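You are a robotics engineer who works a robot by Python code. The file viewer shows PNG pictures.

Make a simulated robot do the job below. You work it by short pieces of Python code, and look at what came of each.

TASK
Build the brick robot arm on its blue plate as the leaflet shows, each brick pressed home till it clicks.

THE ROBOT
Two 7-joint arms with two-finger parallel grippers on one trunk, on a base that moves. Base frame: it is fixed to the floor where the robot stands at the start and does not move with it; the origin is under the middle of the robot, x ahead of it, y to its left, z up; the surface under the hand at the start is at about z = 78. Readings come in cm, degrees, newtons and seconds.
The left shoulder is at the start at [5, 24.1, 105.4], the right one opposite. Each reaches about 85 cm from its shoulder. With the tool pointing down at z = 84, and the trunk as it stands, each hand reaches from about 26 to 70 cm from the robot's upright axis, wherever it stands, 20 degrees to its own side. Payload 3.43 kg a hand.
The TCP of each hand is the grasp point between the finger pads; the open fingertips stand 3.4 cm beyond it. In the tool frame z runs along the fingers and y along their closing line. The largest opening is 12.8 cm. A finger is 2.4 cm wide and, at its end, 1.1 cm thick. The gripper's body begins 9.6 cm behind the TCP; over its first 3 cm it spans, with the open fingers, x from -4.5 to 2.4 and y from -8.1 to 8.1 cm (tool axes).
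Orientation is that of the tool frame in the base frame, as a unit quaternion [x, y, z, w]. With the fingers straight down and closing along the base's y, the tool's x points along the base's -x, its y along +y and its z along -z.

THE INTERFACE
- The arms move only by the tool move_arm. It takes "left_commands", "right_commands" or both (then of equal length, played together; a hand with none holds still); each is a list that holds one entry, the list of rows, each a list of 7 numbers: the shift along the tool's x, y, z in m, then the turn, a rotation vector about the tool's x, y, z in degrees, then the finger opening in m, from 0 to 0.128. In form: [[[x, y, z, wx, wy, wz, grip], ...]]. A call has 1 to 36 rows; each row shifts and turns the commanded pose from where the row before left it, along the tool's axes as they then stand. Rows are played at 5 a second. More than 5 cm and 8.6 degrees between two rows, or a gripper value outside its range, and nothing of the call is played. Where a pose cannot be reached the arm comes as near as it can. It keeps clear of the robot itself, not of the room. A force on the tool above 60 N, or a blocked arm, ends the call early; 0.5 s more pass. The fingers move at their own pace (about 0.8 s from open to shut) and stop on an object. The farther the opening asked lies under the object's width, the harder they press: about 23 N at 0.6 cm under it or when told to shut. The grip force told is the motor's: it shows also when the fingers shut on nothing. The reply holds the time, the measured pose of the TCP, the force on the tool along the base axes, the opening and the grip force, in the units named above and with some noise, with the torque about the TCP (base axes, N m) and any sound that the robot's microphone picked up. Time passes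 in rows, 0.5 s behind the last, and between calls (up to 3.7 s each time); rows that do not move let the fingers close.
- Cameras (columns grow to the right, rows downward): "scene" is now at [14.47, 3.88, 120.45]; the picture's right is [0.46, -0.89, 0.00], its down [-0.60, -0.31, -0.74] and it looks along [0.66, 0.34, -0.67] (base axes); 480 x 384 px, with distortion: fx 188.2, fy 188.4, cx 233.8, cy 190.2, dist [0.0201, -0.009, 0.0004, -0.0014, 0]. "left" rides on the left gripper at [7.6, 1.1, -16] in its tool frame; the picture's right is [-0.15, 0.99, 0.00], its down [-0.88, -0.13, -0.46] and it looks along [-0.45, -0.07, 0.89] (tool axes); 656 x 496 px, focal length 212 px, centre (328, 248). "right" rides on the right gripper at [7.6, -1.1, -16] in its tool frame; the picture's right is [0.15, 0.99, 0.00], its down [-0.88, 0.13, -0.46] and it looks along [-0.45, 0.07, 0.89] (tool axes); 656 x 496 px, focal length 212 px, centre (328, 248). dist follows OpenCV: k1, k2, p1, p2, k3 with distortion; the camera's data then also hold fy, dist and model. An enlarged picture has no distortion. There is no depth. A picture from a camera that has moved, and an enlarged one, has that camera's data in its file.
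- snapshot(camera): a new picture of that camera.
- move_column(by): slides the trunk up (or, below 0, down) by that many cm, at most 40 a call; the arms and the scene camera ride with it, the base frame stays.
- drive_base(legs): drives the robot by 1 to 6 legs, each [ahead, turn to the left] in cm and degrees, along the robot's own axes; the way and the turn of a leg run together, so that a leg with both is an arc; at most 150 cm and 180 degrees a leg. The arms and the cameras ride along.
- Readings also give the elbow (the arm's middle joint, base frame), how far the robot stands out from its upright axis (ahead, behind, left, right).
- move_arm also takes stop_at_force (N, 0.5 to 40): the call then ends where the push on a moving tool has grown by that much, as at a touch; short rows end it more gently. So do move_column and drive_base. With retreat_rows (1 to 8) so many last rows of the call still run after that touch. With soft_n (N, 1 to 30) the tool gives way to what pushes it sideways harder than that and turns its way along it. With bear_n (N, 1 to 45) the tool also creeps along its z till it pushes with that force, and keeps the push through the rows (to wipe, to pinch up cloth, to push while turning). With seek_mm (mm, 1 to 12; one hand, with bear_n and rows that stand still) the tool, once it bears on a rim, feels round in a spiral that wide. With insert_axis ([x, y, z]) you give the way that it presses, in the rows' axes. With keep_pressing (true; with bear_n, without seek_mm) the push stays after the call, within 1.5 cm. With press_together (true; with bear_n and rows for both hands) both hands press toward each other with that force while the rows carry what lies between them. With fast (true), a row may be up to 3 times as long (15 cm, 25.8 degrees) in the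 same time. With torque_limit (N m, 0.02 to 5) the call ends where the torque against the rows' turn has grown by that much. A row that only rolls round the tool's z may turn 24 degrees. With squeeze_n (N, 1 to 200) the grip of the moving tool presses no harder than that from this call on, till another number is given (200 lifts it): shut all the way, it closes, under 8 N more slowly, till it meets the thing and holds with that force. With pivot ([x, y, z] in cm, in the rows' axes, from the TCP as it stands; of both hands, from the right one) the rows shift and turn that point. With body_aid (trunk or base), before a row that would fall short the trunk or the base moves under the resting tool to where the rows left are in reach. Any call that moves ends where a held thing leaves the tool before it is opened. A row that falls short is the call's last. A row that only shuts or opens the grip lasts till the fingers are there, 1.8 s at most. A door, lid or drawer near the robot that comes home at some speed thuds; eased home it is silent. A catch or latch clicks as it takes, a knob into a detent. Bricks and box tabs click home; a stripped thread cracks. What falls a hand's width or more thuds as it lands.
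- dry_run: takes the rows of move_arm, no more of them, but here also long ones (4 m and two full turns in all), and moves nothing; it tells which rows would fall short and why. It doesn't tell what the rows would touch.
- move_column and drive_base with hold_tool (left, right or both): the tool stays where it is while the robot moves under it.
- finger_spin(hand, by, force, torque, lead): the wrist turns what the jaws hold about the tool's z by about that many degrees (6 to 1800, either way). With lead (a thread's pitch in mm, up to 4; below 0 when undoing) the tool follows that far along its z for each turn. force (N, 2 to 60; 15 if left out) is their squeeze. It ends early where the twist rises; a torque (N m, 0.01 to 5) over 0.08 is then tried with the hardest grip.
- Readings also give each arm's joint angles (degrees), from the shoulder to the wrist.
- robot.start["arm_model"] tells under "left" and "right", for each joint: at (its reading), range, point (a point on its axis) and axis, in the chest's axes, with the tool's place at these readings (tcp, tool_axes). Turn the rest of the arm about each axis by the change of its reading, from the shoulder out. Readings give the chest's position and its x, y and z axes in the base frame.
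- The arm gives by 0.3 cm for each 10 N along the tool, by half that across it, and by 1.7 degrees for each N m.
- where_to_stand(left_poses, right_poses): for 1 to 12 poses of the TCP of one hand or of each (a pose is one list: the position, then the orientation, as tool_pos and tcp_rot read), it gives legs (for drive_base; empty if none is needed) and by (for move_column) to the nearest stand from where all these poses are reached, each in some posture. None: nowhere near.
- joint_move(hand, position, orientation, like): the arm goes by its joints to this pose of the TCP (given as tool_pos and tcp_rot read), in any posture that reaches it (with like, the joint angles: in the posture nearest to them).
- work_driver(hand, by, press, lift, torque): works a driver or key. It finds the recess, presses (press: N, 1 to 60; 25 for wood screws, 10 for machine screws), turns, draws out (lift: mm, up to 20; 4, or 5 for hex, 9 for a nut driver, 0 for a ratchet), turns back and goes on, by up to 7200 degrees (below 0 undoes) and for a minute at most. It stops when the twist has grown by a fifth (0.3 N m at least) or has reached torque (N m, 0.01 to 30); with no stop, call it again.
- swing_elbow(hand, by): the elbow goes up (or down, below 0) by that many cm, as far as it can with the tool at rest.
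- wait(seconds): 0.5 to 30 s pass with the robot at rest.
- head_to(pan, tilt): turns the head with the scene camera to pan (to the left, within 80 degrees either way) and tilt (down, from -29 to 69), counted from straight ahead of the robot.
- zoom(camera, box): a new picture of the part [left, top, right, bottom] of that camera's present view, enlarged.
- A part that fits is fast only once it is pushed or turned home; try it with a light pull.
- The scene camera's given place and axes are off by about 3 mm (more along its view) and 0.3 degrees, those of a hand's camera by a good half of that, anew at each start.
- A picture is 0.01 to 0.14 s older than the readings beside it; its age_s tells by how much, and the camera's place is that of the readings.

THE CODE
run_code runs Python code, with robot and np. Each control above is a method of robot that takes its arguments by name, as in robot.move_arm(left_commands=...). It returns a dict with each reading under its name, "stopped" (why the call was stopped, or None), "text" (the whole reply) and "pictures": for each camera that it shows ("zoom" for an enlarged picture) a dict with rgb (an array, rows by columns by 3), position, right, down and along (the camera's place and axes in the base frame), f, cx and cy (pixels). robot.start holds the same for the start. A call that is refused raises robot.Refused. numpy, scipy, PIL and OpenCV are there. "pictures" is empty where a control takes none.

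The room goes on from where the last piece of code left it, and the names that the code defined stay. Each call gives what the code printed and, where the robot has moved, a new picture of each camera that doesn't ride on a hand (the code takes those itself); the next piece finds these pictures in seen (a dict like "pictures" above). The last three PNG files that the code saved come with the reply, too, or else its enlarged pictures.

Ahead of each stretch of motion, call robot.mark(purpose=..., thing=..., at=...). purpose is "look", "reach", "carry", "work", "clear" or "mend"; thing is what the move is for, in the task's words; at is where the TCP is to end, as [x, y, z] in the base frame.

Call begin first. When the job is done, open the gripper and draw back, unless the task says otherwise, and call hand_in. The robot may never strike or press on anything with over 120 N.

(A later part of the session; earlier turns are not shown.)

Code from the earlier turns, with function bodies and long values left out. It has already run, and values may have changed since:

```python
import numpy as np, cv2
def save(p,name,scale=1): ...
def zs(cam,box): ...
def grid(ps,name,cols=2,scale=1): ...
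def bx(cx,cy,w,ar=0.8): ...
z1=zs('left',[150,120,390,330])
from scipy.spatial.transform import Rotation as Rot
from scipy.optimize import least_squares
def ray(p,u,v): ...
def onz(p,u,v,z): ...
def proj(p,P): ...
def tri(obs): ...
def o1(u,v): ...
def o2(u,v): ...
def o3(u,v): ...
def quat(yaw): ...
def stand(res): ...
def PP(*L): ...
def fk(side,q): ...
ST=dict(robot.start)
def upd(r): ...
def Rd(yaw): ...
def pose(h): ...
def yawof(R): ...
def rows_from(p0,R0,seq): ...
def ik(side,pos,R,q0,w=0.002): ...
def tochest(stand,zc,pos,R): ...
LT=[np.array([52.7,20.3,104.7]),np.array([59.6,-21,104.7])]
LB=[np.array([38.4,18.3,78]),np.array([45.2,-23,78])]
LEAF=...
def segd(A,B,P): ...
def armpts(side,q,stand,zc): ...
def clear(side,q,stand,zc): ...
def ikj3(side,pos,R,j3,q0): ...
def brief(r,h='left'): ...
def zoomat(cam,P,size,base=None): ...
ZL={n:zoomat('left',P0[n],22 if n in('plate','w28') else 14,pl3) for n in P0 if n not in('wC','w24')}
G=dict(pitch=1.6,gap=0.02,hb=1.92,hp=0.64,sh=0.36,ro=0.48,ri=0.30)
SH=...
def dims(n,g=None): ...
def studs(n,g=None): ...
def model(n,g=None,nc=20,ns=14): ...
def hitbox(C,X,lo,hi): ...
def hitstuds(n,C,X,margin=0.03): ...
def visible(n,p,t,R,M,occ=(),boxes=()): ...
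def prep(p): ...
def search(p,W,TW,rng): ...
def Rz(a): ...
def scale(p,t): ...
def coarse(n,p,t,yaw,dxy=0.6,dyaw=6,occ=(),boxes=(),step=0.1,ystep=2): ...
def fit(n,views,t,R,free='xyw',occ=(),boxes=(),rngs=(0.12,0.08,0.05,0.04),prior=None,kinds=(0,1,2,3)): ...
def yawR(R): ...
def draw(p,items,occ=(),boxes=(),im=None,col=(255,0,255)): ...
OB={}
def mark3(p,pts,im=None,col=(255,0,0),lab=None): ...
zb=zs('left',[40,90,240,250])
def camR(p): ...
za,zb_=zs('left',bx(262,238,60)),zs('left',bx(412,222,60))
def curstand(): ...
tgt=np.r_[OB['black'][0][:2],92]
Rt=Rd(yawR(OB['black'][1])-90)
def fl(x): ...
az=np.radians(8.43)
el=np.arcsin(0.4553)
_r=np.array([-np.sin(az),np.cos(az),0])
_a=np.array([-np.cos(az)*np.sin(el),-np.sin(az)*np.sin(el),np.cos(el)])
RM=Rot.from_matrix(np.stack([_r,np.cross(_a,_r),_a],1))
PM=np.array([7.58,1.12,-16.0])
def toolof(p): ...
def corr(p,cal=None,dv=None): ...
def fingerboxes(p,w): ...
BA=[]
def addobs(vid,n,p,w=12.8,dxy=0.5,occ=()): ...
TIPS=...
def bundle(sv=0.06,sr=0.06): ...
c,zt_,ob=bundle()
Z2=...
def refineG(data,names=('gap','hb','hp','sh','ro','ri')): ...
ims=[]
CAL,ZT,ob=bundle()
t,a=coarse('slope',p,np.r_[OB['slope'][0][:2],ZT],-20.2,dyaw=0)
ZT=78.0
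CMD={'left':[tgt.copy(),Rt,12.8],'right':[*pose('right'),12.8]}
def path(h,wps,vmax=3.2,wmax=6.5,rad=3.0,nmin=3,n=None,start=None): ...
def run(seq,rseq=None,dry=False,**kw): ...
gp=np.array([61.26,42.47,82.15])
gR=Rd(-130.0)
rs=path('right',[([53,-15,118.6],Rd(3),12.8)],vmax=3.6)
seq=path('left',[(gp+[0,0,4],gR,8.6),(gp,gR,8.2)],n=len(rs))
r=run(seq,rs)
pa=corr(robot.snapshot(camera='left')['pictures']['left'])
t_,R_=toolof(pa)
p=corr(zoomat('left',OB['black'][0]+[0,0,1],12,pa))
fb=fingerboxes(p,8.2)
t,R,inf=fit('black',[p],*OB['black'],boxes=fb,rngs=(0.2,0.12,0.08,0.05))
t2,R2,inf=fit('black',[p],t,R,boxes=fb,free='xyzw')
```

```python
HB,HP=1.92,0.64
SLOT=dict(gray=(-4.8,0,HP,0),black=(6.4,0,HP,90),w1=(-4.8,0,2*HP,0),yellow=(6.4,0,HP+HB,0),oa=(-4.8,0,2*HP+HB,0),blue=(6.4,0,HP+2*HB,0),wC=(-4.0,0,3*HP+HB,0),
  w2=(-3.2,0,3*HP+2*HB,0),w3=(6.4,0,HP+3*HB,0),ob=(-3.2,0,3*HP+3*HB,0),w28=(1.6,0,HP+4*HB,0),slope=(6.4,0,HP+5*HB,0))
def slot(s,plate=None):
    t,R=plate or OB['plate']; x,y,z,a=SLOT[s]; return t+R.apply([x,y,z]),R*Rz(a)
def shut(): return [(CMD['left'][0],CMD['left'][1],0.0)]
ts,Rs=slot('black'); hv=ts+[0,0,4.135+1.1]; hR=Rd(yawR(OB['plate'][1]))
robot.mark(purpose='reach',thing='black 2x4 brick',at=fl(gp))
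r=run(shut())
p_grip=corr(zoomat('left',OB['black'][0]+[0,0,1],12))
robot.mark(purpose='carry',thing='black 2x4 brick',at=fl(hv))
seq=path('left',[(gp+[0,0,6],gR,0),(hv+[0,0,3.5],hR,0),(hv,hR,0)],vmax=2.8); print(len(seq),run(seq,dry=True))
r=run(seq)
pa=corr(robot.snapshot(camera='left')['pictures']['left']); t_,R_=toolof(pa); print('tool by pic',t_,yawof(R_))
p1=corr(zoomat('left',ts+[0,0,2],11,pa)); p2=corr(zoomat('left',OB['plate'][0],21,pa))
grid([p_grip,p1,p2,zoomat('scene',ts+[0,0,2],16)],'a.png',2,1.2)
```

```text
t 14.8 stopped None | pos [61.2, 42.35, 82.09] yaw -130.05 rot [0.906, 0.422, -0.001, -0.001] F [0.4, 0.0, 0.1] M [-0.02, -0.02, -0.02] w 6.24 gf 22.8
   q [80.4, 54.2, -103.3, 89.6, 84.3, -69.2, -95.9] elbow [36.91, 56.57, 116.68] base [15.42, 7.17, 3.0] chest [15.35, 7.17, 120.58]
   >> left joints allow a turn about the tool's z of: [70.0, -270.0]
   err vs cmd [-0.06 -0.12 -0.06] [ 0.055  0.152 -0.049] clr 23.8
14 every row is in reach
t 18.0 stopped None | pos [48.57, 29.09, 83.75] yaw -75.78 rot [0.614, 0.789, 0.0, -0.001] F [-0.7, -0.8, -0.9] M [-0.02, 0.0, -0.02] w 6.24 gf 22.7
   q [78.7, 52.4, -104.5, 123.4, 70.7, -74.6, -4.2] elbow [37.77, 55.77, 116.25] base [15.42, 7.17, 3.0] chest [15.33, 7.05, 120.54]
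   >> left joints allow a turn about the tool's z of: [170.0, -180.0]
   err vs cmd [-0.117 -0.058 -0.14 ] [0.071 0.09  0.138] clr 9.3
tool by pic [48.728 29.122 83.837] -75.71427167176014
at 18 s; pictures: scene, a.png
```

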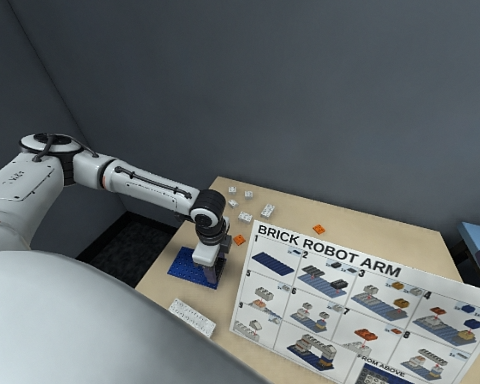

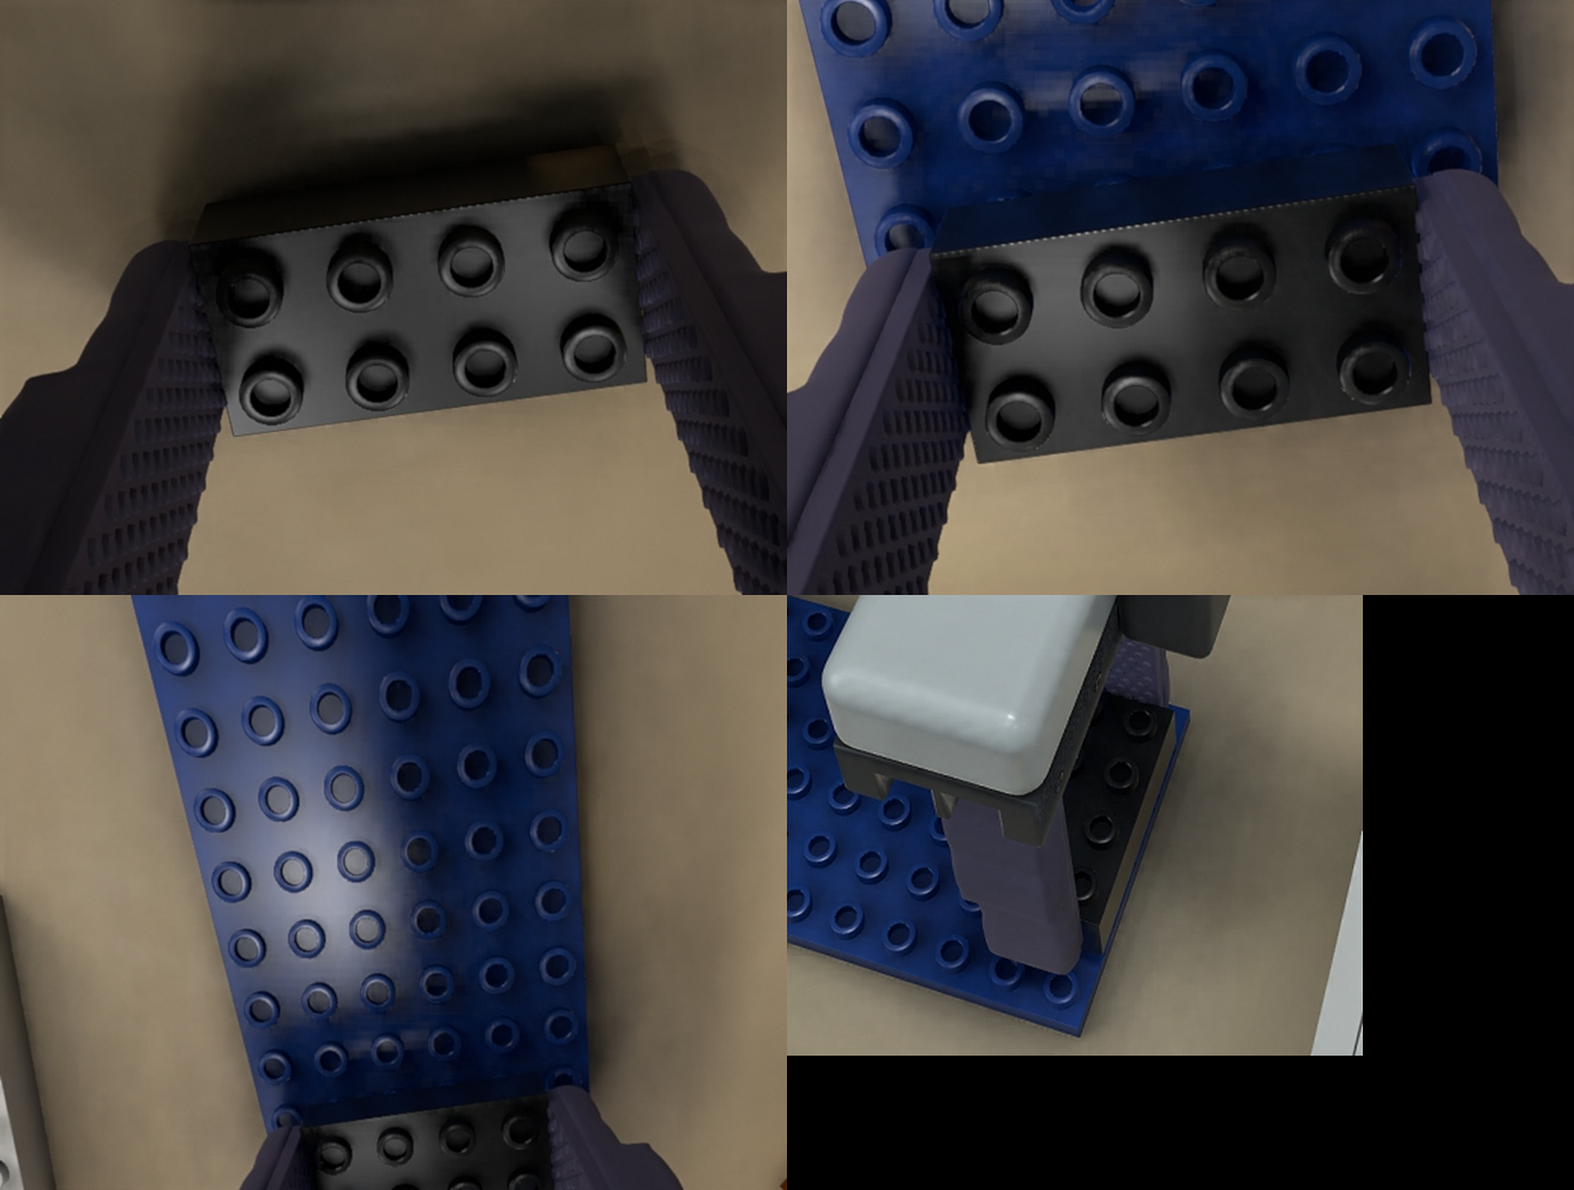

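```python
def fit(n,views,t,R,free='xyw',occ=(),boxes=(),rngs=(0.12,0.08,0.05,0.04),kw=(1,0.5,0.5,0.6)):
    M=model(n,ns=20); t=np.array(t,float); idx=['xyzuvw'.index(c) for c in free]; kw=np.array(kw)
    for rg in rngs:
        obs=[]
        for p in views:
            v=visible(n,p,t,R,M,occ,boxes)&(kw[M[4]]>0)
            if v.sum()<3: continue
            q,nr,wt=search(p,R.apply(M[0][v])+t,R.apply(M[1][v]),max(2,rg*scale(p,t)))
            obs.append((p,M[0][v],q,nr,wt/scale(p,t)*100,kw[M[4][v]]))
        def ap(x):
            d=np.zeros(6); d[idx]=x; return t+d[:3],Rot.from_rotvec(d[3:],degrees=True)*R
        def raw(x):
            t2,R2=ap(x); return np.concatenate([((proj(p,R2.apply(P)+t2)-q)*nr).sum(1)*w for p,P,q,nr,w,k in obs])
        K=np.concatenate([o[5] for o in obs]); c=max(rg*25,1.2)
        def f(x):
            r=raw(x); return K*np.sign(r)*np.sqrt(np.log1p((r/c)**2)+1e-12)
        s=least_squares(f,np.zeros(len(idx)),x_scale=0.05); res=raw(s.x); t,R=ap(s.x)
    w=np.concatenate([o[4] for o in obs]); res=res[w>0]
    return t,R,dict(med=round(float(np.median(np.abs(res)))/10,3),n=len(res),obs=[o[:5] for o in obs])
def fingerboxes(p,w):
    t,R=toolof(p)
    return [(t,R,(-1.3,w/2+0.0,-10),(1.3,w/2+1.4,3.45)),(t,R,(-1.3,-w/2-1.4,-10),(1.3,-w/2-0.0,3.45)),(t,R,(-2.5,-7.5,-14),(2.2,7.5,-9.5))]
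def intool(p,t,R):
    t_,R_=toolof(p); return R_.inv().apply(t-t_),R_.inv()*R
def fromtool(p,t,R):
    t_,R_=toolof(p); return t_+R_.apply(t),R_*R
def tilt(R): return np.degrees(R.apply([0,0,1])[:2])
HELD=(np.array([-0.06,0,4.09]),Rd(0).inv()*Rz(90))
for p in (p_grip,p1):
    fb=fingerboxes(p,6.3)
    for fr in('xyw','xyzw','xyzuvw'):
        t,R,inf=fit('black',[p],*fromtool(p,*HELD),boxes=fb,free=fr); a,b=intool(p,t,R); print(fr,a,round(yawR(Rd(0)*b),2),tilt(Rd(0)*b),inf['med'],inf['n'])
tb,Rb,inf=fit('black',[p1],*fromtool(p1,*HELD),boxes=fb,free='xyzw')
occ=[('black',tb,Rb)]
for fr in('xyw','xyzw','xyzuvw'):
    t,R,inf=fit('plate',[p1,p2],*OB['plate'],boxes=fb,occ=occ,free=fr,rngs=(0.2,0.12,0.08,0.05,0.04)); s_,sR=slot('black',(t,R)); print(fr,t,round(yawR(R),2),tilt(R),inf['med'],inf['n'],'slot-held (plate axes)',R.inv().apply(s_-tb),yawR(sR*Rb.inv()))
grid([draw(p,[('black',tb,Rb),('plate',t,R)],occ=occ,boxes=fb) for p in(p1,p2)],'a.png',2,1.2)
```

```text
xyw [-0.084  0.019  4.09 ] 90.05 [-0. -0.] 0.092 430
xyzw [-0.097  0.016  4.12 ] 90.07 [-0. -0.] 0.092 431
xyzuvw [-0.061  0.032  4.082] 90.21 [ 0.654 -0.359] 0.071 445
xyw [-0.075  0.019  4.09 ] 90.06 [-0.  0.] 0.085 446
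xyzw [-0.101  0.017  4.157] 90.03 [-0.  0.] 0.064 447
xyzuvw [-0.051  0.014  4.088] 89.97 [0.682 0.18 ] 0.056 451
xyw [47.168 35.413 78.015] -75.95 [0. 0.] 0.195 2142 slot-held (plate axes) [-0.18   0.001 -1.026] -0.2594228898316598
xyzw [47.14  35.44  78.203] -75.91 [0. 0.] 0.085 2164 slot-held (plate axes) [-0.214 -0.016 -0.838] -0.22132337321036283
xyzuvw [47.139 35.442 78.207] -75.92 [-0.189 -0.281] 0.081 2163 slot-held (plate axes) [-0.211 -0.023 -0.859] -0.2291964764759193
at 18 s; pictures: a.png
```

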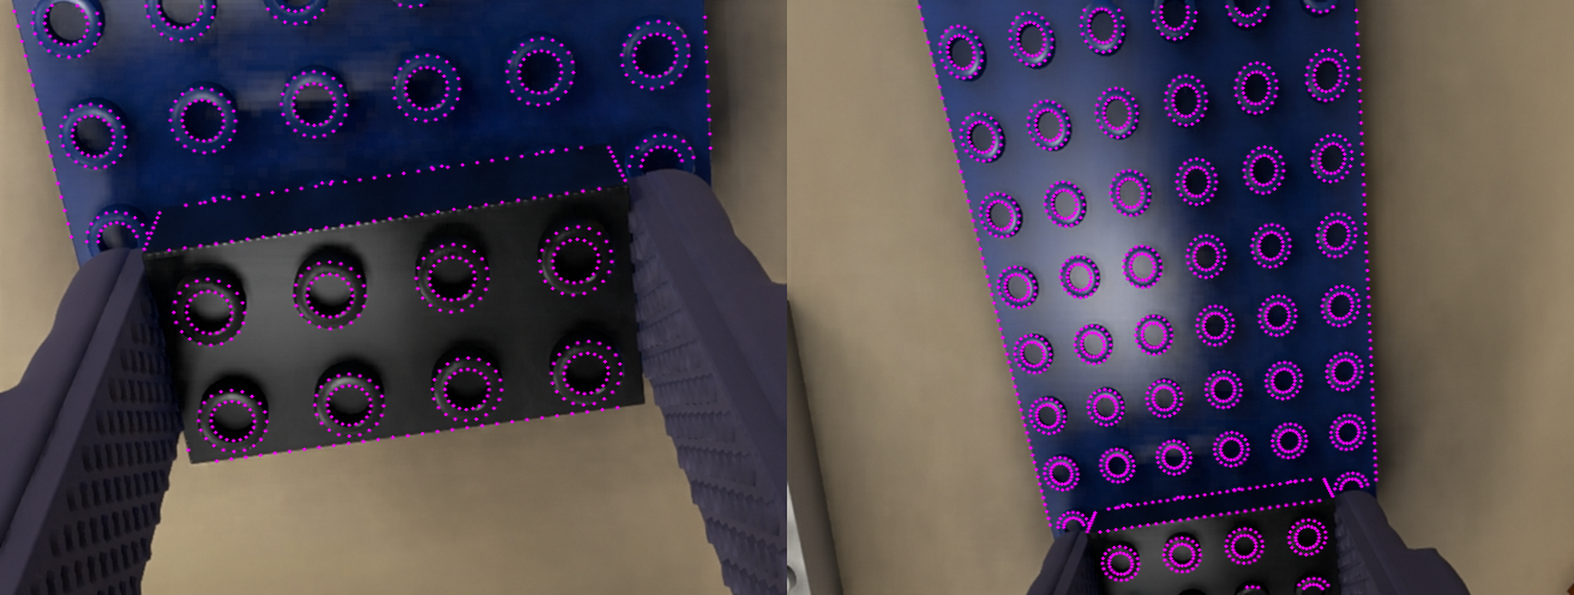

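```python
PLATE_R=OB['plate'][1]
def nudge(d_plate,dyaw=0,n=2):
    p=CMD['left'][0]+OB['plate'][1].apply(d_plate); R=Rz(dyaw)*CMD['left'][1]
    return run(path('left',[(p,R,CMD['left'][2])],n=n))
robot.mark(purpose='carry',thing='black 2x4 brick',at=fl(ts+[0,0,4.135]))
r=nudge([-0.195,-0.02,-0.28],-0.2)
pa=corr(robot.snapshot(camera='left')['pictures']['left']); t_,R_=toolof(pa); print('tool by pic',t_,yawof(R_))
p1=corr(zoomat('left',ts+[0,0,2],11,pa)); p2=corr(zoomat('left',OB['plate'][0],21,pa)); fb=fingerboxes(p1,6.3)
tb,Rb,inf=fit('black',[p1],*fromtool(p1,np.array([-0.09,0.018,4.13]),HELD[1]),boxes=fb,free='xyw'); print(intool(p1,tb,Rb)[0])
occ=[('black',tb,Rb)]
for fr in('xyzw','xyzuvw'):
    t,R,inf=fit('plate',[p1,p2],*OB['plate'],boxes=fb,occ=occ,free=fr,rngs=(0.2,0.12,0.08,0.05,0.04)); s_,sR=slot('black',(t,R)); print(fr,t,round(yawR(R),2),tilt(R),inf['med'],inf['n'],'slot-held (plate axes)',R.inv().apply(s_-tb),yawR(sR*Rb.inv()))
```

```text
t 18.8 stopped None | pos [48.64, 29.13, 83.68] yaw -76.35 rot [0.618, 0.786, 0.0, 0.0] F [0.0, 0.3, -0.6] M [0.0, 0.04, -0.01] w 6.24 gf 23.3
   q [78.5, 52.6, -104.7, 123.4, 70.5, -74.4, -4.9] elbow [37.94, 55.56, 115.82] base [15.42, 7.17, 3.0] chest [15.33, 7.04, 120.54]
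   >> left joints allow a turn about the tool's z of: [170.0, -180.0]
   err vs cmd [ 0.02  -0.202  0.07 ] [ 0.     0.    -0.234] clr 9.4
tool by pic [48.697 29.358 83.6  ] -76.2845639227226
[-0.091  0.02   4.13 ]
xyzw [47.144 35.497 78.125] -75.97 [0. 0.] 0.088 2089 slot-held (plate axes) [-0.029 -0.036 -0.706] 0.28071212721375133
xyzuvw [47.144 35.498 78.128] -75.96 [-0.23  -0.166] 0.086 2088 slot-held (plate axes) [-0.027 -0.042 -0.714] 0.2821619981992609
at 19 s; pictures: scene, 177_zoom.png, 178_zoom.png
```

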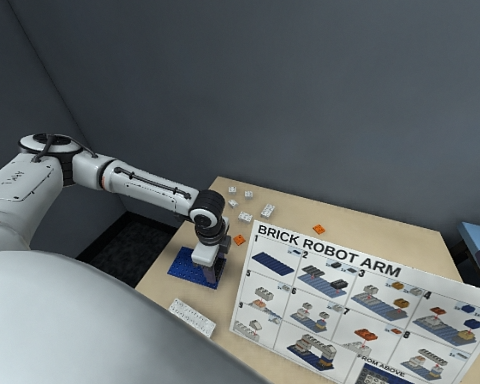

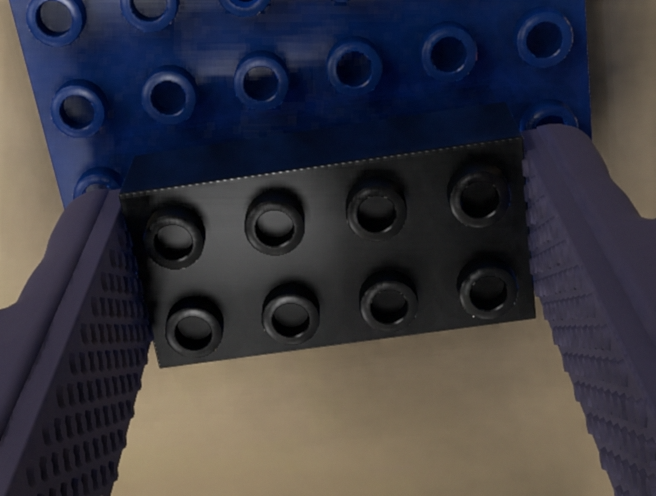

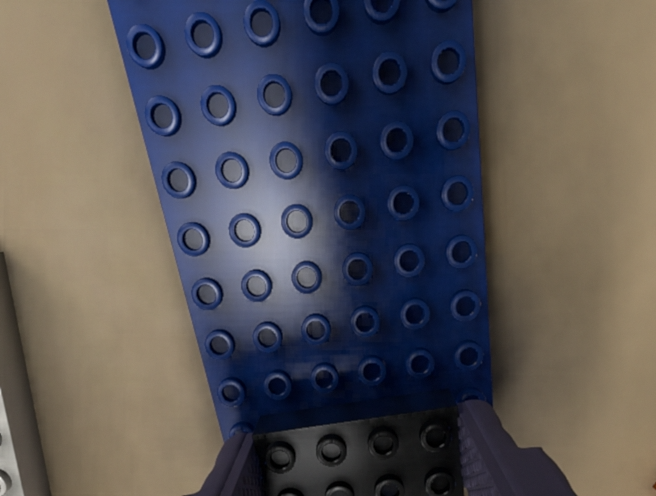

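```python
def still(n=3,g=0.0): return [[[0,0,0,0,0,0,g]]*n]
robot.mark(purpose='work',thing='black 2x4 brick',at=fl(ts+[0,0,4.135]))
r=upd(robot.move_arm(left_commands=still(3),bear_n=25,seek_mm=2)); brief(r); print(r['text'])
pa=corr(robot.snapshot(camera='left')['pictures']['left']); t_,R_=toolof(pa); print('tool by pic',t_,yawof(R_))
p1=corr(zoomat('left',ts+[0,0,2],11,pa)); p2=corr(zoomat('left',OB['plate'][0],21,pa)); fb=fingerboxes(p1,6.3)
tb,Rb,inf=fit('black',[p1],*fromtool(p1,np.array([-0.09,0.018,4.13]),HELD[1]),boxes=fb,free='xyzw',rngs=(0.2,0.12,0.08,0.05,0.04)); print(intool(p1,tb,Rb)[0],inf['med'])
occ=[('black',tb,Rb)]
for fr in('xyzw',):
    t,R,inf=fit('plate',[p1,p2],*OB['plate'],boxes=fb,occ=occ,free=fr,rngs=(0.2,0.12,0.08,0.05,0.04)); s_,sR=slot('black',(t,R)); print(fr,t,round(yawR(R),2),tilt(R),inf['med'],inf['n'],'slot-held (plate axes)',R.inv().apply(s_-tb),yawR(sR*Rb.inv()))
grid([draw(p1,[('black',tb,Rb),('plate',t,R)],occ=occ,boxes=fb),zoomat('scene',ts+[0,0,1],12)],'a.png',2,1.2)
```

```text
t 36.1 stopped None | pos [48.48, 29.12, 83.2] yaw -77.25 rot [0.624, 0.781, -0.002, 0.002] F [1.8, -0.9, 6.6] M [-0.04, 0.14, -0.02] w 6.24 gf 23.2
   q [75.3, 52.8, -101.9, 123.2, 69.2, -75.3, -6.3] elbow [37.34, 55.9, 115.02] base [15.42, 7.17, 3.0] chest [15.31, 7.01, 120.54]
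   >> left joints allow a turn about the tool's z of: [170.0, -180.0] | the left tool went since the first touch: [-0.11, -0.21, 0.0]
time_s: 36.1
left_tool_pos: [48.48, 29.12, 83.2]
left_tcp_rot: [0.624, 0.781, -0.002, 0.002]
left_wrist_force: [1.8, -0.9, 6.6]
left_mean force: [-0.1, -0.03, 7.66]
left_moment: [-0.04, 0.14, -0.02]
left_width: 6.24
left_gripper_force: 23.2
left_joint angles: [75.3, 52.8, -101.9, 123.2, 69.2, -75.3, -6.3]
left_elbow: [37.34, 55.9, 115.02]
right_tool_pos: [52.89, -15.17, 118.55]
right_tcp_rot: [-0.026, 1.0, -0.001, 0.0]
right_wrist_force: [-0.2, -0.2, 0.6]
right_mean force: [0.05, 0.08, 0.08]
right_moment: [-0.01, 0.0, 0.04]
right_width: 12.77
right_gripper_force: 0.1
right_joint angles: [123.1, 53.9, -88.2, 110.2, 119.4, -109.1, 61.8]
right_elbow: [39.48, -39.48, 131.23]
left joints allow a turn about the tool's z of: [170.0, -180.0]
the left tool went since the first touch: [-0.11, -0.21, 0.0]
trunk travel left (down, up): [-37.5, 2.6]
robot x, y, heading: [15.42, 7.17, 3.0]
stands out: [41.1, 28.0, 53.9, 54.2]
chest position: [15.31, 7.01, 120.54]
chest axes: [[0.9986, 0.0522, 0.0002], [-0.0522, 0.9986, 0.0003], [-0.0002, -0.0003, 1.0]]
head pan, tilt: [27.4, 42.4]
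tool by pic [48.604 29.086 83.07 ] -77.11378426070094
[-0.103  0.02   4.16 ] 0.065
xyzw [47.06  35.274 78.029] -76.03 [0. 0.] 0.158 1480 slot-held (plate axes) [-0.107 -0.015 -0.242] 1.035119509103294
at 36 s; pictures: scene, a.png
```

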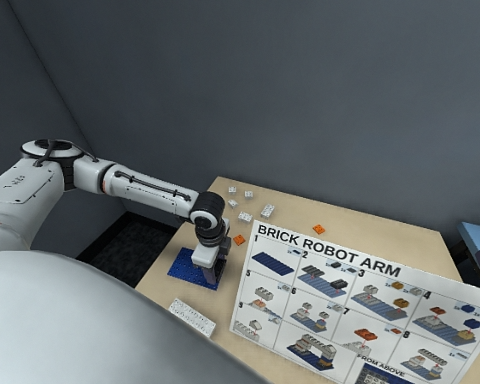

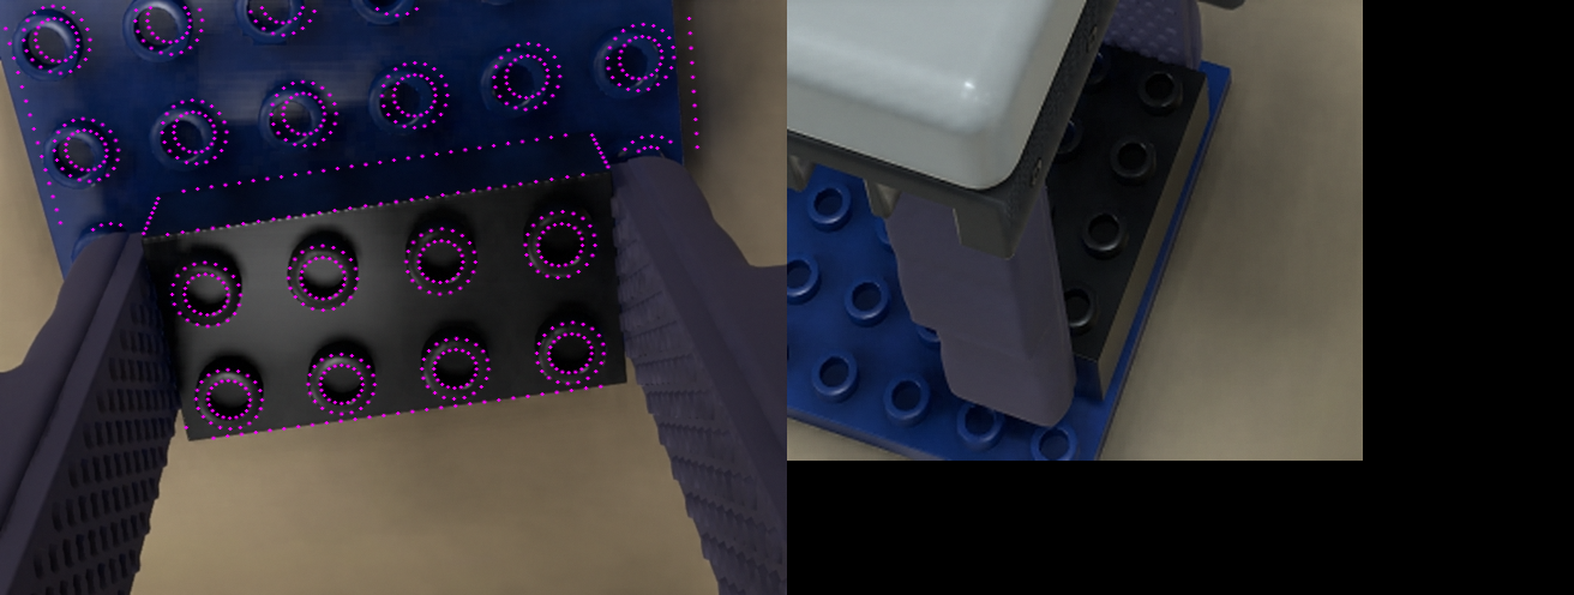

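```python
t,a=coarse('plate',p1,OB['plate'][0]+[0,0,0.05],-76,dxy=0.5,dyaw=3,occ=occ,boxes=fb,step=0.05,ystep=0.5)
for fr in('xyzw','xyzuvw'):
    t,R,inf=fit('plate',[p1,p2],t,Rz(a),boxes=fb,occ=occ,free=fr,rngs=(0.12,0.08,0.05,0.04)); s_,sR=slot('black',(t,R)); print(fr,t,round(yawR(R),2),tilt(R),inf['med'],inf['n'],'slot-held (plate axes)',R.inv().apply(s_-tb),yawR(sR*Rb.inv()))
grid([draw(p,[('black',tb,Rb),('plate',t,R)],occ=occ,boxes=fb) for p in(p1,p2)],'a.png',2,1.2)
```

```text
xyzw [46.878 35.133 77.992] -76.06 [0. 0.] 0.084 2143 slot-held (plate axes) [-0.013 -0.229 -0.279] 1.0052957446393669
xyzuvw [46.878 35.133 77.997] -76.06 [-0.24  -0.105] 0.081 2142 slot-held (plate axes) [-0.013 -0.233 -0.278] 1.0035063916364206
at 36 s; pictures: a.png
```

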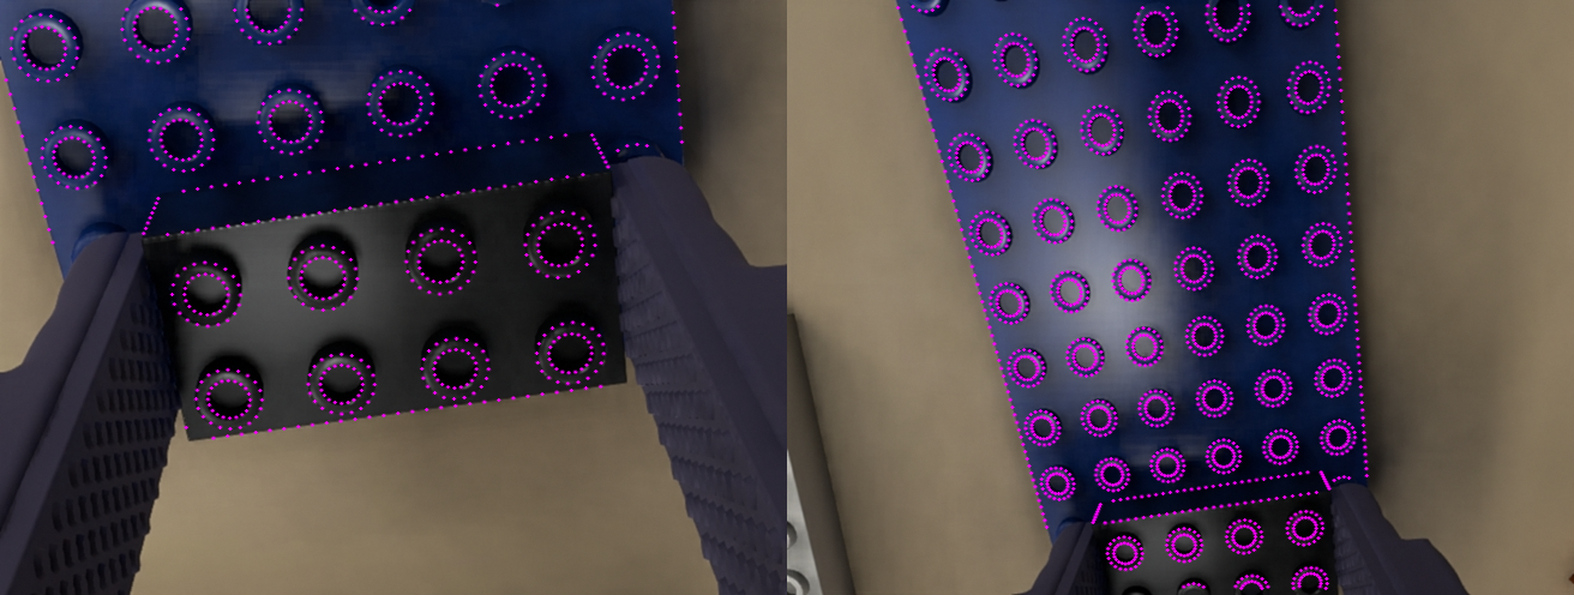

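```python
OB['plate']=(np.r_[t[:2],ZT+0.015],Rz(yawR(R)))
PLACED=[]   # (part, slot)
def stack(plate): return [('plate',*plate)]+[(n,*slot(s,plate)) for n,s in PLACED]
def fitgroup(views,plate,free='xyzw',occ=(),boxes=(),rngs=(0.15,0.1,0.06,0.04),kw=(1,0.5,0.5,0.6),wts=None):
    t,R=plate; idx=['xyzuvw'.index(c) for c in free]; kw=np.array(kw); loc=stack((np.zeros(3),Rz(0))); Ms={n:model(n,ns=20) for n,_,_ in loc}
    for rg in rngs:
        obs=[]; st=stack((t,R))
        for (n,tn,Rn),(_,tl,Rl) in zip(st,loc):
            M=Ms[n]; oc=[o for o in st if o[0]!=n]+list(occ)
            for p in views:
                v=visible(n,p,tn,Rn,M,oc,boxes)&(kw[M[4]]>0)
                if v.sum()<3: continue
                q,nr,wt=search(p,Rn.apply(M[0][v])+tn,Rn.apply(M[1][v]),max(2,rg*scale(p,tn)))
                obs.append((p,Rl.apply(M[0][v])+tl,q,nr,wt/scale(p,tn)*100,kw[M[4][v]]*(wts or {}).get(n,1)))
        def ap(x):
            d=np.zeros(6); d[idx]=x; return t+d[:3],Rot.from_rotvec(d[3:],degrees=True)*R
        def raw(x):
            t2,R2=ap(x); return np.concatenate([((proj(p,R2.apply(P)+t2)-q)*nr).sum(1)*w for p,P,q,nr,w,k in obs])
        K=np.concatenate([o[5] for o in obs]); c=max(rg*25,1.2)
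        def f(x):
            r=raw(x); return K*np.sign(r)*np.sqrt(np.log1p((r/c)**2)+1e-12)
        s=least_squares(f,np.zeros(len(idx)),x_scale=0.05); res=raw(s.x); t,R=ap(s.x)
    w=np.concatenate([o[4] for o in obs]); res=res[w>0]
    return t,R,dict(med=round(float(np.median(np.abs(res)))/10,3),n=len(res))
def measure(n,s,held,hfree='xyw',show=True,size=None,dxy=0.3):
    pa=corr(robot.snapshot(camera='left')['pictures']['left']); ts,_=slot(s); w=ST['left_width']
    th,Rh=fromtool(pa,*held)
    p1=corr(zoomat('left',th+[0,0,1.0]+OB['plate'][1].apply([-0.8,0,0]),size or 11,pa)); p2=corr(zoomat('left',OB['plate'][0]+OB['plate'][1].apply([-1 if SLOT[s][0]>0 else -5,0,0]),22,pa)); fb=fingerboxes(p1,w)
    tb,Rb,inf=fit(n,[p1],th,Rh,boxes=fb,free=hfree,rngs=(0.15,0.1,0.06,0.04)); hl=intool(p1,tb,Rb)
    print('held in tool',hl[0],'yaw %.2f'%yawR(Rd(0)*hl[1]),'tilt',tilt(Rd(0)*hl[1]),inf['med'],inf['n'])
    occ=[(n,tb,Rb)]
    t,a=coarse('plate',p2,OB['plate'][0]+[0,0,0.05],yawR(OB['plate'][1]),dxy=dxy,dyaw=1.5,occ=occ+stack(OB['plate'])[1:],boxes=fb,step=0.05,ystep=0.5)
    t,R,inf=fitgroup([p1,p2],(t,Rz(a)),occ=occ,boxes=fb); s_,sR=slot(s,(t,R)); d=R.inv().apply(s_-tb); sym=360 if n=='slope' else 90 if SH[n][0]==SH[n][1] else 180
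    dy=(yawR(sR*Rb.inv())+sym/2)%sym-sym/2
    print('plate',t,round(yawR(R),2),inf['med'],inf['n'],'| slot-held',d,'dyaw %.2f'%dy)
    if show:
        al=stack((t,R))+occ; grid([draw(p,al,occ=al,boxes=fb) for p in(p1,p2)],'a.png',2,1.2)
    return dict(d=d,dyaw=dy,plate=(t,R),held=hl,p1=p1,p2=p2)
HELD=(np.array([-0.09,0.018,4.13]),HELD[1])
CMD['left']=[np.array([48.54,29.1,82.92]),Rd(-77.15),0]
c0=CMD['left']; up=c0[0]+[0,0,0.65]; e=up+OB['plate'][1].apply([-0.01,-0.23,0])
robot.mark(purpose='mend',thing='black 2x4 brick',at=fl(e))
r=run([(c0[0]+[0,0,0.35],c0[1],0),(up,c0[1],0),((up+e)/2,Rz(0.45)*c0[1],0),(e,Rz(0.85)*c0[1],0)])
m=measure('black','black',HELD)
```

```text
t 37.2 stopped None | pos [48.05, 29.19, 83.57] yaw -75.37 rot [0.611, 0.791, -0.001, 0.001] F [0.1, -0.1, -0.2] M [0.02, -0.02, -0.02] w 6.24 gf 23.1
   q [75.3, 53.3, -101.5, 124.3, 69.2, -76.0, -3.9] elbow [37.46, 56.55, 114.89] base [15.42, 7.17, 3.0] chest [15.33, 7.04, 120.53]
   >> left joints allow a turn about the tool's z of: [170.0, -180.0]
   err vs cmd [-0.264  0.136 -0.   ] [-0.161 -0.019  0.932] clr 9.4
held in tool [-0.091  0.021  4.13 ] yaw 90.04 tilt [ 0. -0.] 0.066 443
plate [46.933 35.291 78.089] -76.44 0.095 2389 | slot-held [ 0.065  0.089 -0.651] dyaw -0.94
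at 37 s; pictures: scene, a.png
```

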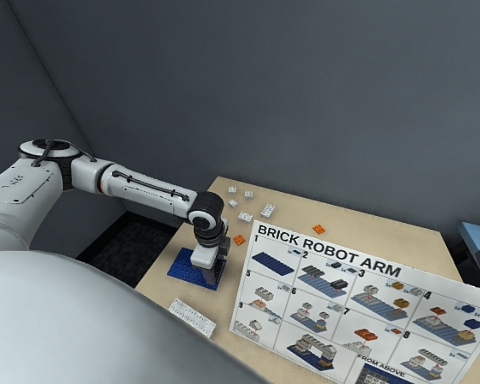

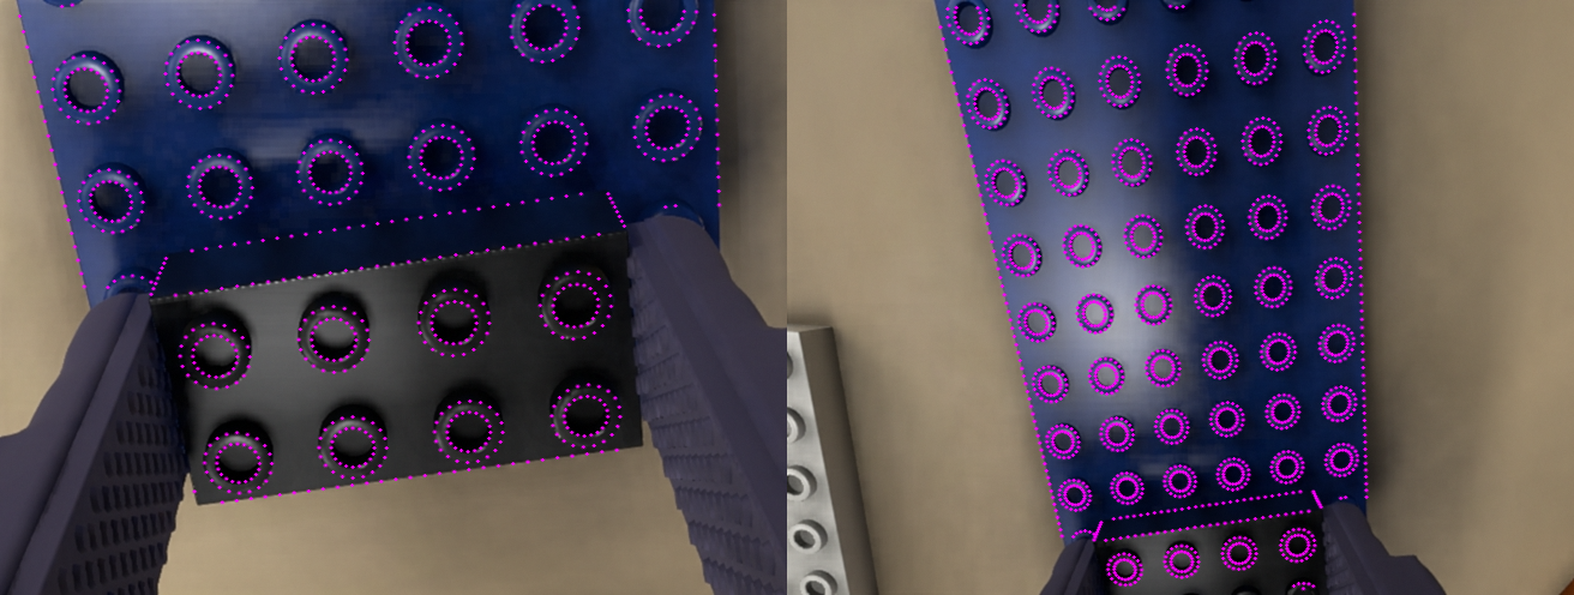

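```python
def setplate(m): OB['plate']=(np.r_[m['plate'][0][:2],ZT+0.015],Rz(yawR(m['plate'][1])))
setplate(m)
CMD['left']=[np.array([48.12,29.2,83.57]),Rd(-75.27),0]
r=nudge([m['d'][0],m['d'][1],-0.1],-0.85)
m=measure('black','black',HELD,show=False)
```

```text
t 37.7 stopped None | pos [48.17, 29.15, 83.39] yaw -75.87 rot [0.615, 0.789, -0.001, 0.001] F [0.4, 0.4, 0.4] M [-0.03, -0.02, 0.04] w 6.24 gf 22.4
   q [75.3, 53.3, -101.6, 124.1, 69.2, -75.8, -4.7] elbow [37.46, 56.55, 114.89] base [15.42, 7.17, 3.0] chest [15.33, 7.05, 120.54]
   >> left joints allow a turn about the tool's z of: [170.0, -180.0]
   err vs cmd [-0.052 -0.008 -0.08 ] [-0.161 -0.02   0.249] clr 9.5
held in tool [-0.092  0.021  4.13 ] yaw 90.04 tilt [-0. -0.] 0.066 443
plate [46.799 35.2   78.114] -76.39 0.093 2418 | slot-held [ 0.109 -0.008 -0.559] dyaw -0.48
at 38 s; pictures: scene, 194_zoom.png, 195_zoom.png
```

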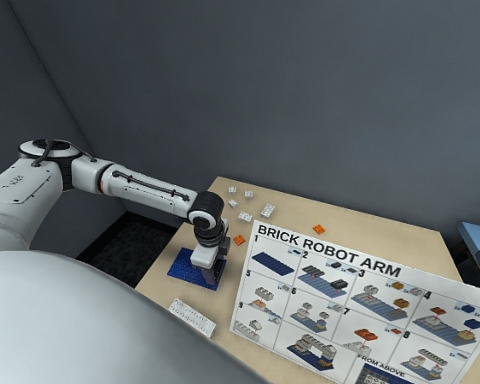

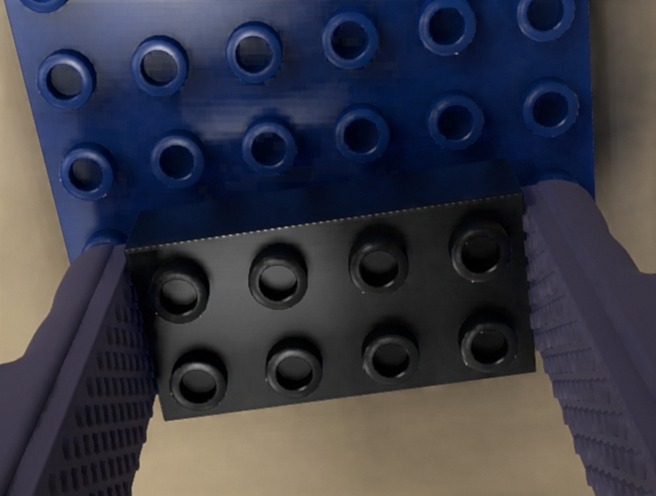

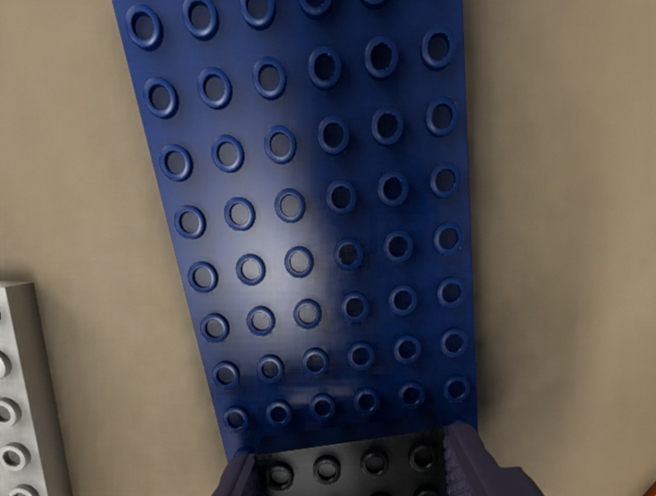

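```python
setplate(m)
r=nudge([m['d'][0],m['d'][1],-0.03],m['dyaw'])
m=measure('black','black',HELD,show=False)
if np.hypot(*m['d'][:2])<0.06:
    robot.mark(purpose='work',thing='black 2x4 brick',at=fl(slot('black')[0]+[0,0,4.13]))
    r=upd(robot.move_arm(left_commands=still(8),bear_n=25)); brief(r); print(r['left_mean force'])
    m=measure('black','black',HELD,hfree='xyzw')
```

```text
t 38.4 stopped None | pos [48.28, 29.07, 83.44] yaw -76.35 rot [0.618, 0.786, 0.0, 0.002] F [0.2, -0.5, -0.4] M [-0.01, -0.02, 0.01] w 6.24 gf 23.6
   q [75.3, 52.9, -101.6, 123.9, 69.2, -75.9, -5.0] elbow [37.31, 56.16, 114.94] base [15.42, 7.17, 3.0] chest [15.33, 7.04, 120.54]
   >> left joints allow a turn about the tool's z of: [170.0, -180.0]
   err vs cmd [0.04 0.02 0.  ] [-0.142 -0.18   0.242] clr 9.3
held in tool [-0.092  0.021  4.13 ] yaw 90.04 tilt [-0. -0.] 0.067 444
plate [46.829 35.107 78.149] -76.3 0.094 2424 | slot-held [-0.057 -0.014 -0.551] dyaw 0.05
t 40.2 stopped None | pos [48.22, 28.93, 82.8] yaw -76.35 rot [0.618, 0.786, 0.0, 0.001] F [-4.1, 4.1, 24.7] M [0.07, 0.19, 0.03] w 6.24 gf 23.1
   q [74.3, 52.5, -101.8, 122.9, 68.3, -75.3, -5.2] elbow [36.98, 56.14, 114.65] base [15.42, 7.18, 3.0] chest [15.3, 7.06, 120.56]
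   >> left joints allow a turn about the tool's z of: [170.0, -180.0] | heard: click
[-3.11, 2.33, 18.19]
held in tool [-0.094  0.02   4.136] yaw 90.04 tilt [ 0. -0.] 0.081 444
plate [46.9   35.14  78.228] -76.24 0.092 2391 | slot-held [-0.069  0.003  0.136] dyaw -0.02
at 40 s; pictures: scene, a.png
```

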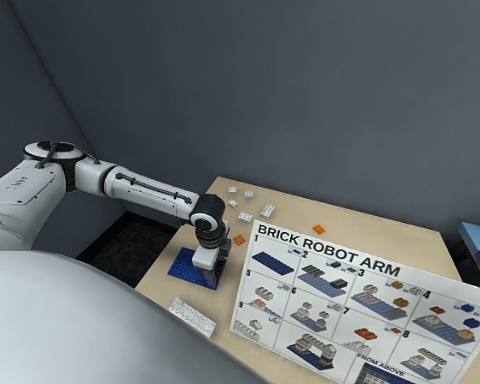

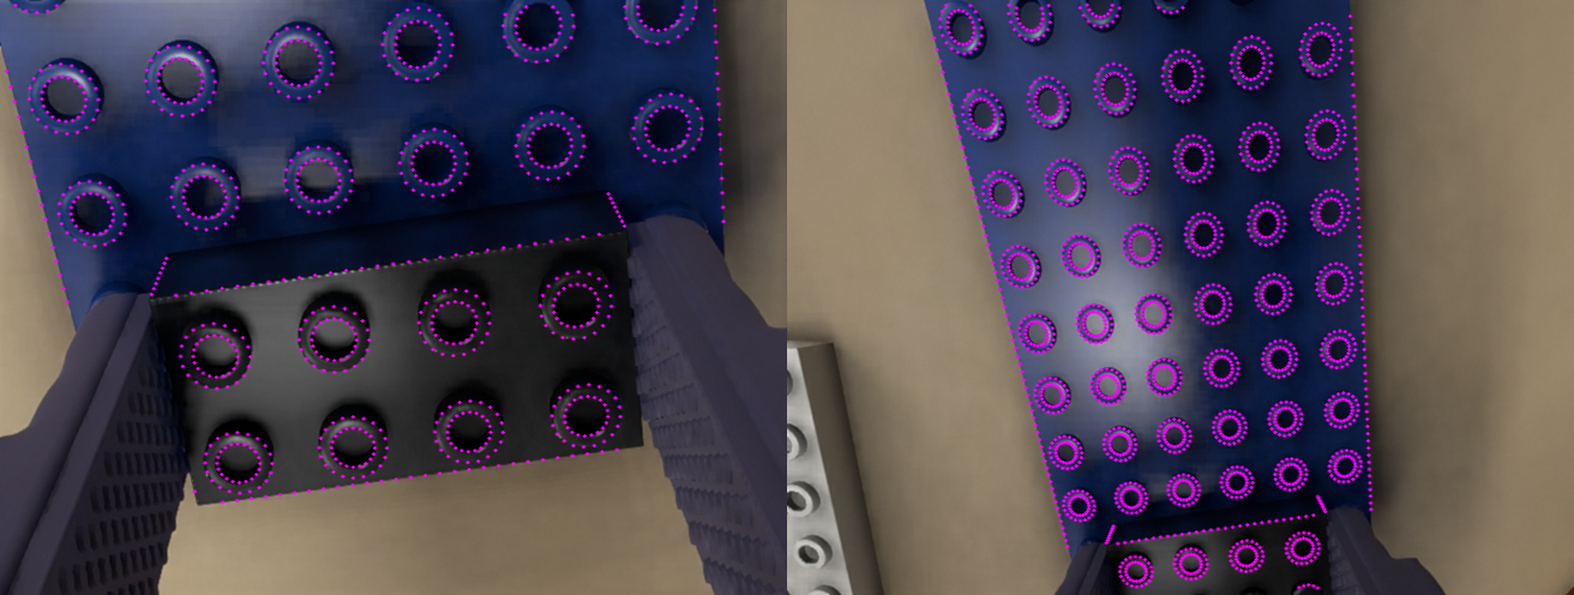

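```python
setplate(m); PLACED.append(('black','black')); ZT=78.1
for n in OB: OB[n][0][2]=ZT+0.015
def boxpts(lo,hi,k=4): return np.array([[x,y,z] for x in np.linspace(lo[0],hi[0],k) for y in np.linspace(lo[1],hi[1],k*2) for z in np.linspace(lo[2],hi[2],k)])
HANDP=np.vstack([boxpts((-2.6,-7.3,-14.2),(2.6,7.3,-9.6)),boxpts((5.8,-1.5,-20.5),(11.8,3.7,-14.8),3),[[4.5*np.cos(a),4.5*np.sin(a),z] for a in np.linspace(0,6.28,12) for z in(-14,-17,-20,-23.6,-27)]])
from scipy.spatial import cKDTree
# rear struts of the leaflet
sb=onz(corr(zb),684/1.5,476/1.5,78.4); sb2=onz(corr(zb),316/1.5,582/1.5,78.4); print('strut feet',sb,sb2)
def strut(f):
    a=(f-LB[0])[:2]@(LB[1]-LB[0])[:2]/np.linalg.norm((LB[1]-LB[0])[:2])**2; top=(LB[0]*(1-a)+LB[1]*a)*0.1+(LT[0]*(1-a)+LT[1]*a)*0.9
    return np.array([f+(top-f)*s for s in np.linspace(0,1,25)])
LEAF=np.vstack([LEAF[:43*31],strut(sb),strut(sb2)]); LK=cKDTree(LEAF)
def predict(seq,q=None,S=None,every=2,start=None):
    S0,zc=curstand(); S=S or S0; q=np.array(ST['left_joint angles'] if q is None else q); mins=[99,99,99]
    for i,(p,R,g) in enumerate(seq):
        if i%every and i!=len(seq)-1: continue
        q,e=ik('left',*tochest(S,zc,p,R),q); W=armpts('left',q,S,zc)
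        c=[segd(W[0],W[1],LEAF),segd(W[1],W[2],LEAF),LK.query(R.apply(HANDP)+p)[0].min()]; mins=np.minimum(mins,c)
        if e>0.05: print('  short',i,round(e,2))
    print('  min clearance upper-arm axis %.1f, forearm axis %.1f, hand surface %.1f'%tuple(mins),'end q',q.round(0),'elbow',W[1].round(0)); return q
CMD['left']=[np.array([48.24,29.0,82.8]),Rd(-76.6),0]
g=OB['gray'][0]; gR=Rd(yawR(OB['gray'][1])-90); c0=CMD['left'][0]
start=[c0,CMD['left'][1],7.8]
seq=path('left',[(c0+[0.3,0.6,5],start[1],7.8),([63,29,89],Rd(-82),8.2),(np.r_[g[:2]+[-0.5,2],88],gR,8.4),(np.r_[g[:2],84.5],gR,8.4)],start=start,rad=5)
print(len(seq)); predict(seq); print(run(seq,dry=True))
```

```text
strut feet [57.425 12.596 78.4  ] [ 61.535 -12.401  78.4  ]
14
  min clearance upper-arm axis 16.4, forearm axis 10.2, hand surface 4.9 end q [ 78.   4. -94.  51.  84. -79. -44.] elbow [ 49.  33. 114.]
every row is in reach
at 40 s; pictures: scene
```

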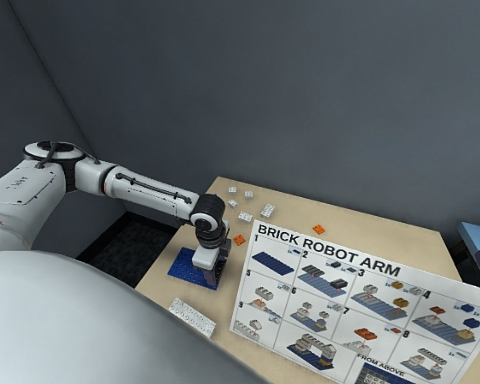

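```python
def release(w):
    robot.mark(purpose='clear',thing=CUR,at=fl(CMD['left'][0]))
    r=upd(robot.move_arm(left_commands=[[[0,0,0,0,0,0,w/100]]])); brief(r); CMD['left'][2]=w; return r
CUR='black 2x4 brick'
r=release(7.8)
CUR='grey 4x4 plate'
robot.mark(purpose='reach',thing=CUR,at=fl(np.r_[g[:2],81.8]))
r=run(seq)
def look(n,size=12,free='xyzw',dxy=0.3,show=True,others=()):
    pa=corr(robot.snapshot(camera='left')['pictures']['left']); p=corr(zoomat('left',OB[n][0]+[0,0,0.8],size,pa)); fb=fingerboxes(p,ST['left_width'])
    t,a=coarse(n,p,OB[n][0],yawR(OB[n][1]),dxy=dxy,dyaw=0,boxes=fb,step=0.05)
    t1,R1,inf1=fit(n,[p],t,Rz(a),boxes=fb,free='xyzw'); t_,R_=toolof(p)
    t0,R0,inf0=fit(n,[p],t,Rz(a),boxes=fb,free='xyw')
    print('tool by pic',t_,round(yawof(R_),2))
    for lab,t,R,inf in(('z fixed',t0,R0,inf0),('z free ',t1,R1,inf1)): print(' ',lab,n,t,round(yawR(R),2),inf['med'],inf['n'],'in tool',intool(p,t,R)[0],'yaw %.2f'%yawR(Rd(0)*intool(p,t,R)[1]))
    if show: grid([draw(p,[(n,t1,R1)],boxes=fb),pa],'a.png',2,1.2)
    return dict(p=p,fixed=intool(p,t0,R0),free=intool(p,t1,R1),t=t0,R=R0)
lk=look('gray',13)
```

```text
t 41.9 stopped None | pos [48.48, 29.12, 82.8] yaw -76.35 rot [0.618, 0.786, 0.0, 0.002] F [-0.4, -0.1, 0.7] M [-0.02, -0.01, -0.01] w 7.76 gf 0.1
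   q [74.4, 52.7, -101.7, 123.0, 68.4, -75.3, -5.3] elbow [37.4, 55.86, 114.84] base [15.42, 7.17, 3.0] chest [15.32, 7.05, 120.48]
   >> left joints allow a turn about the tool's z of: [170.0, -180.0]
t 45.3 stopped None | pos [71.94, 14.16, 83.43] yaw -88.54 rot [0.698, 0.716, 0.002, -0.001] F [-0.2, 0.0, -0.3] M [0.0, 0.0, -0.01] w 8.38 gf 0.0
   q [76.8, 3.3, -93.7, 48.8, 82.7, -78.0, -45.0] elbow [49.2, 32.63, 113.38] base [15.42, 7.17, 3.0] chest [15.38, 6.96, 120.99]
   >> left joints allow a turn about the tool's z of: [120.0, -220.0]
   err vs cmd [ 0.179  0.04  -1.07 ] [ 0.244 -0.078  0.14 ] clr 9.9
tool by pic [71.987 14.029 83.571] -88.48
  z fixed gray [71.672 14.128 78.115] 1.38 0.08 817 in tool [ 0.103 -0.321  5.456] yaw 89.87
  z free  gray [71.673 14.148 78.179] 1.4 0.055 811 in tool [ 0.123 -0.32   5.392] yaw 89.88
at 45 s; pictures: scene, a.png
```

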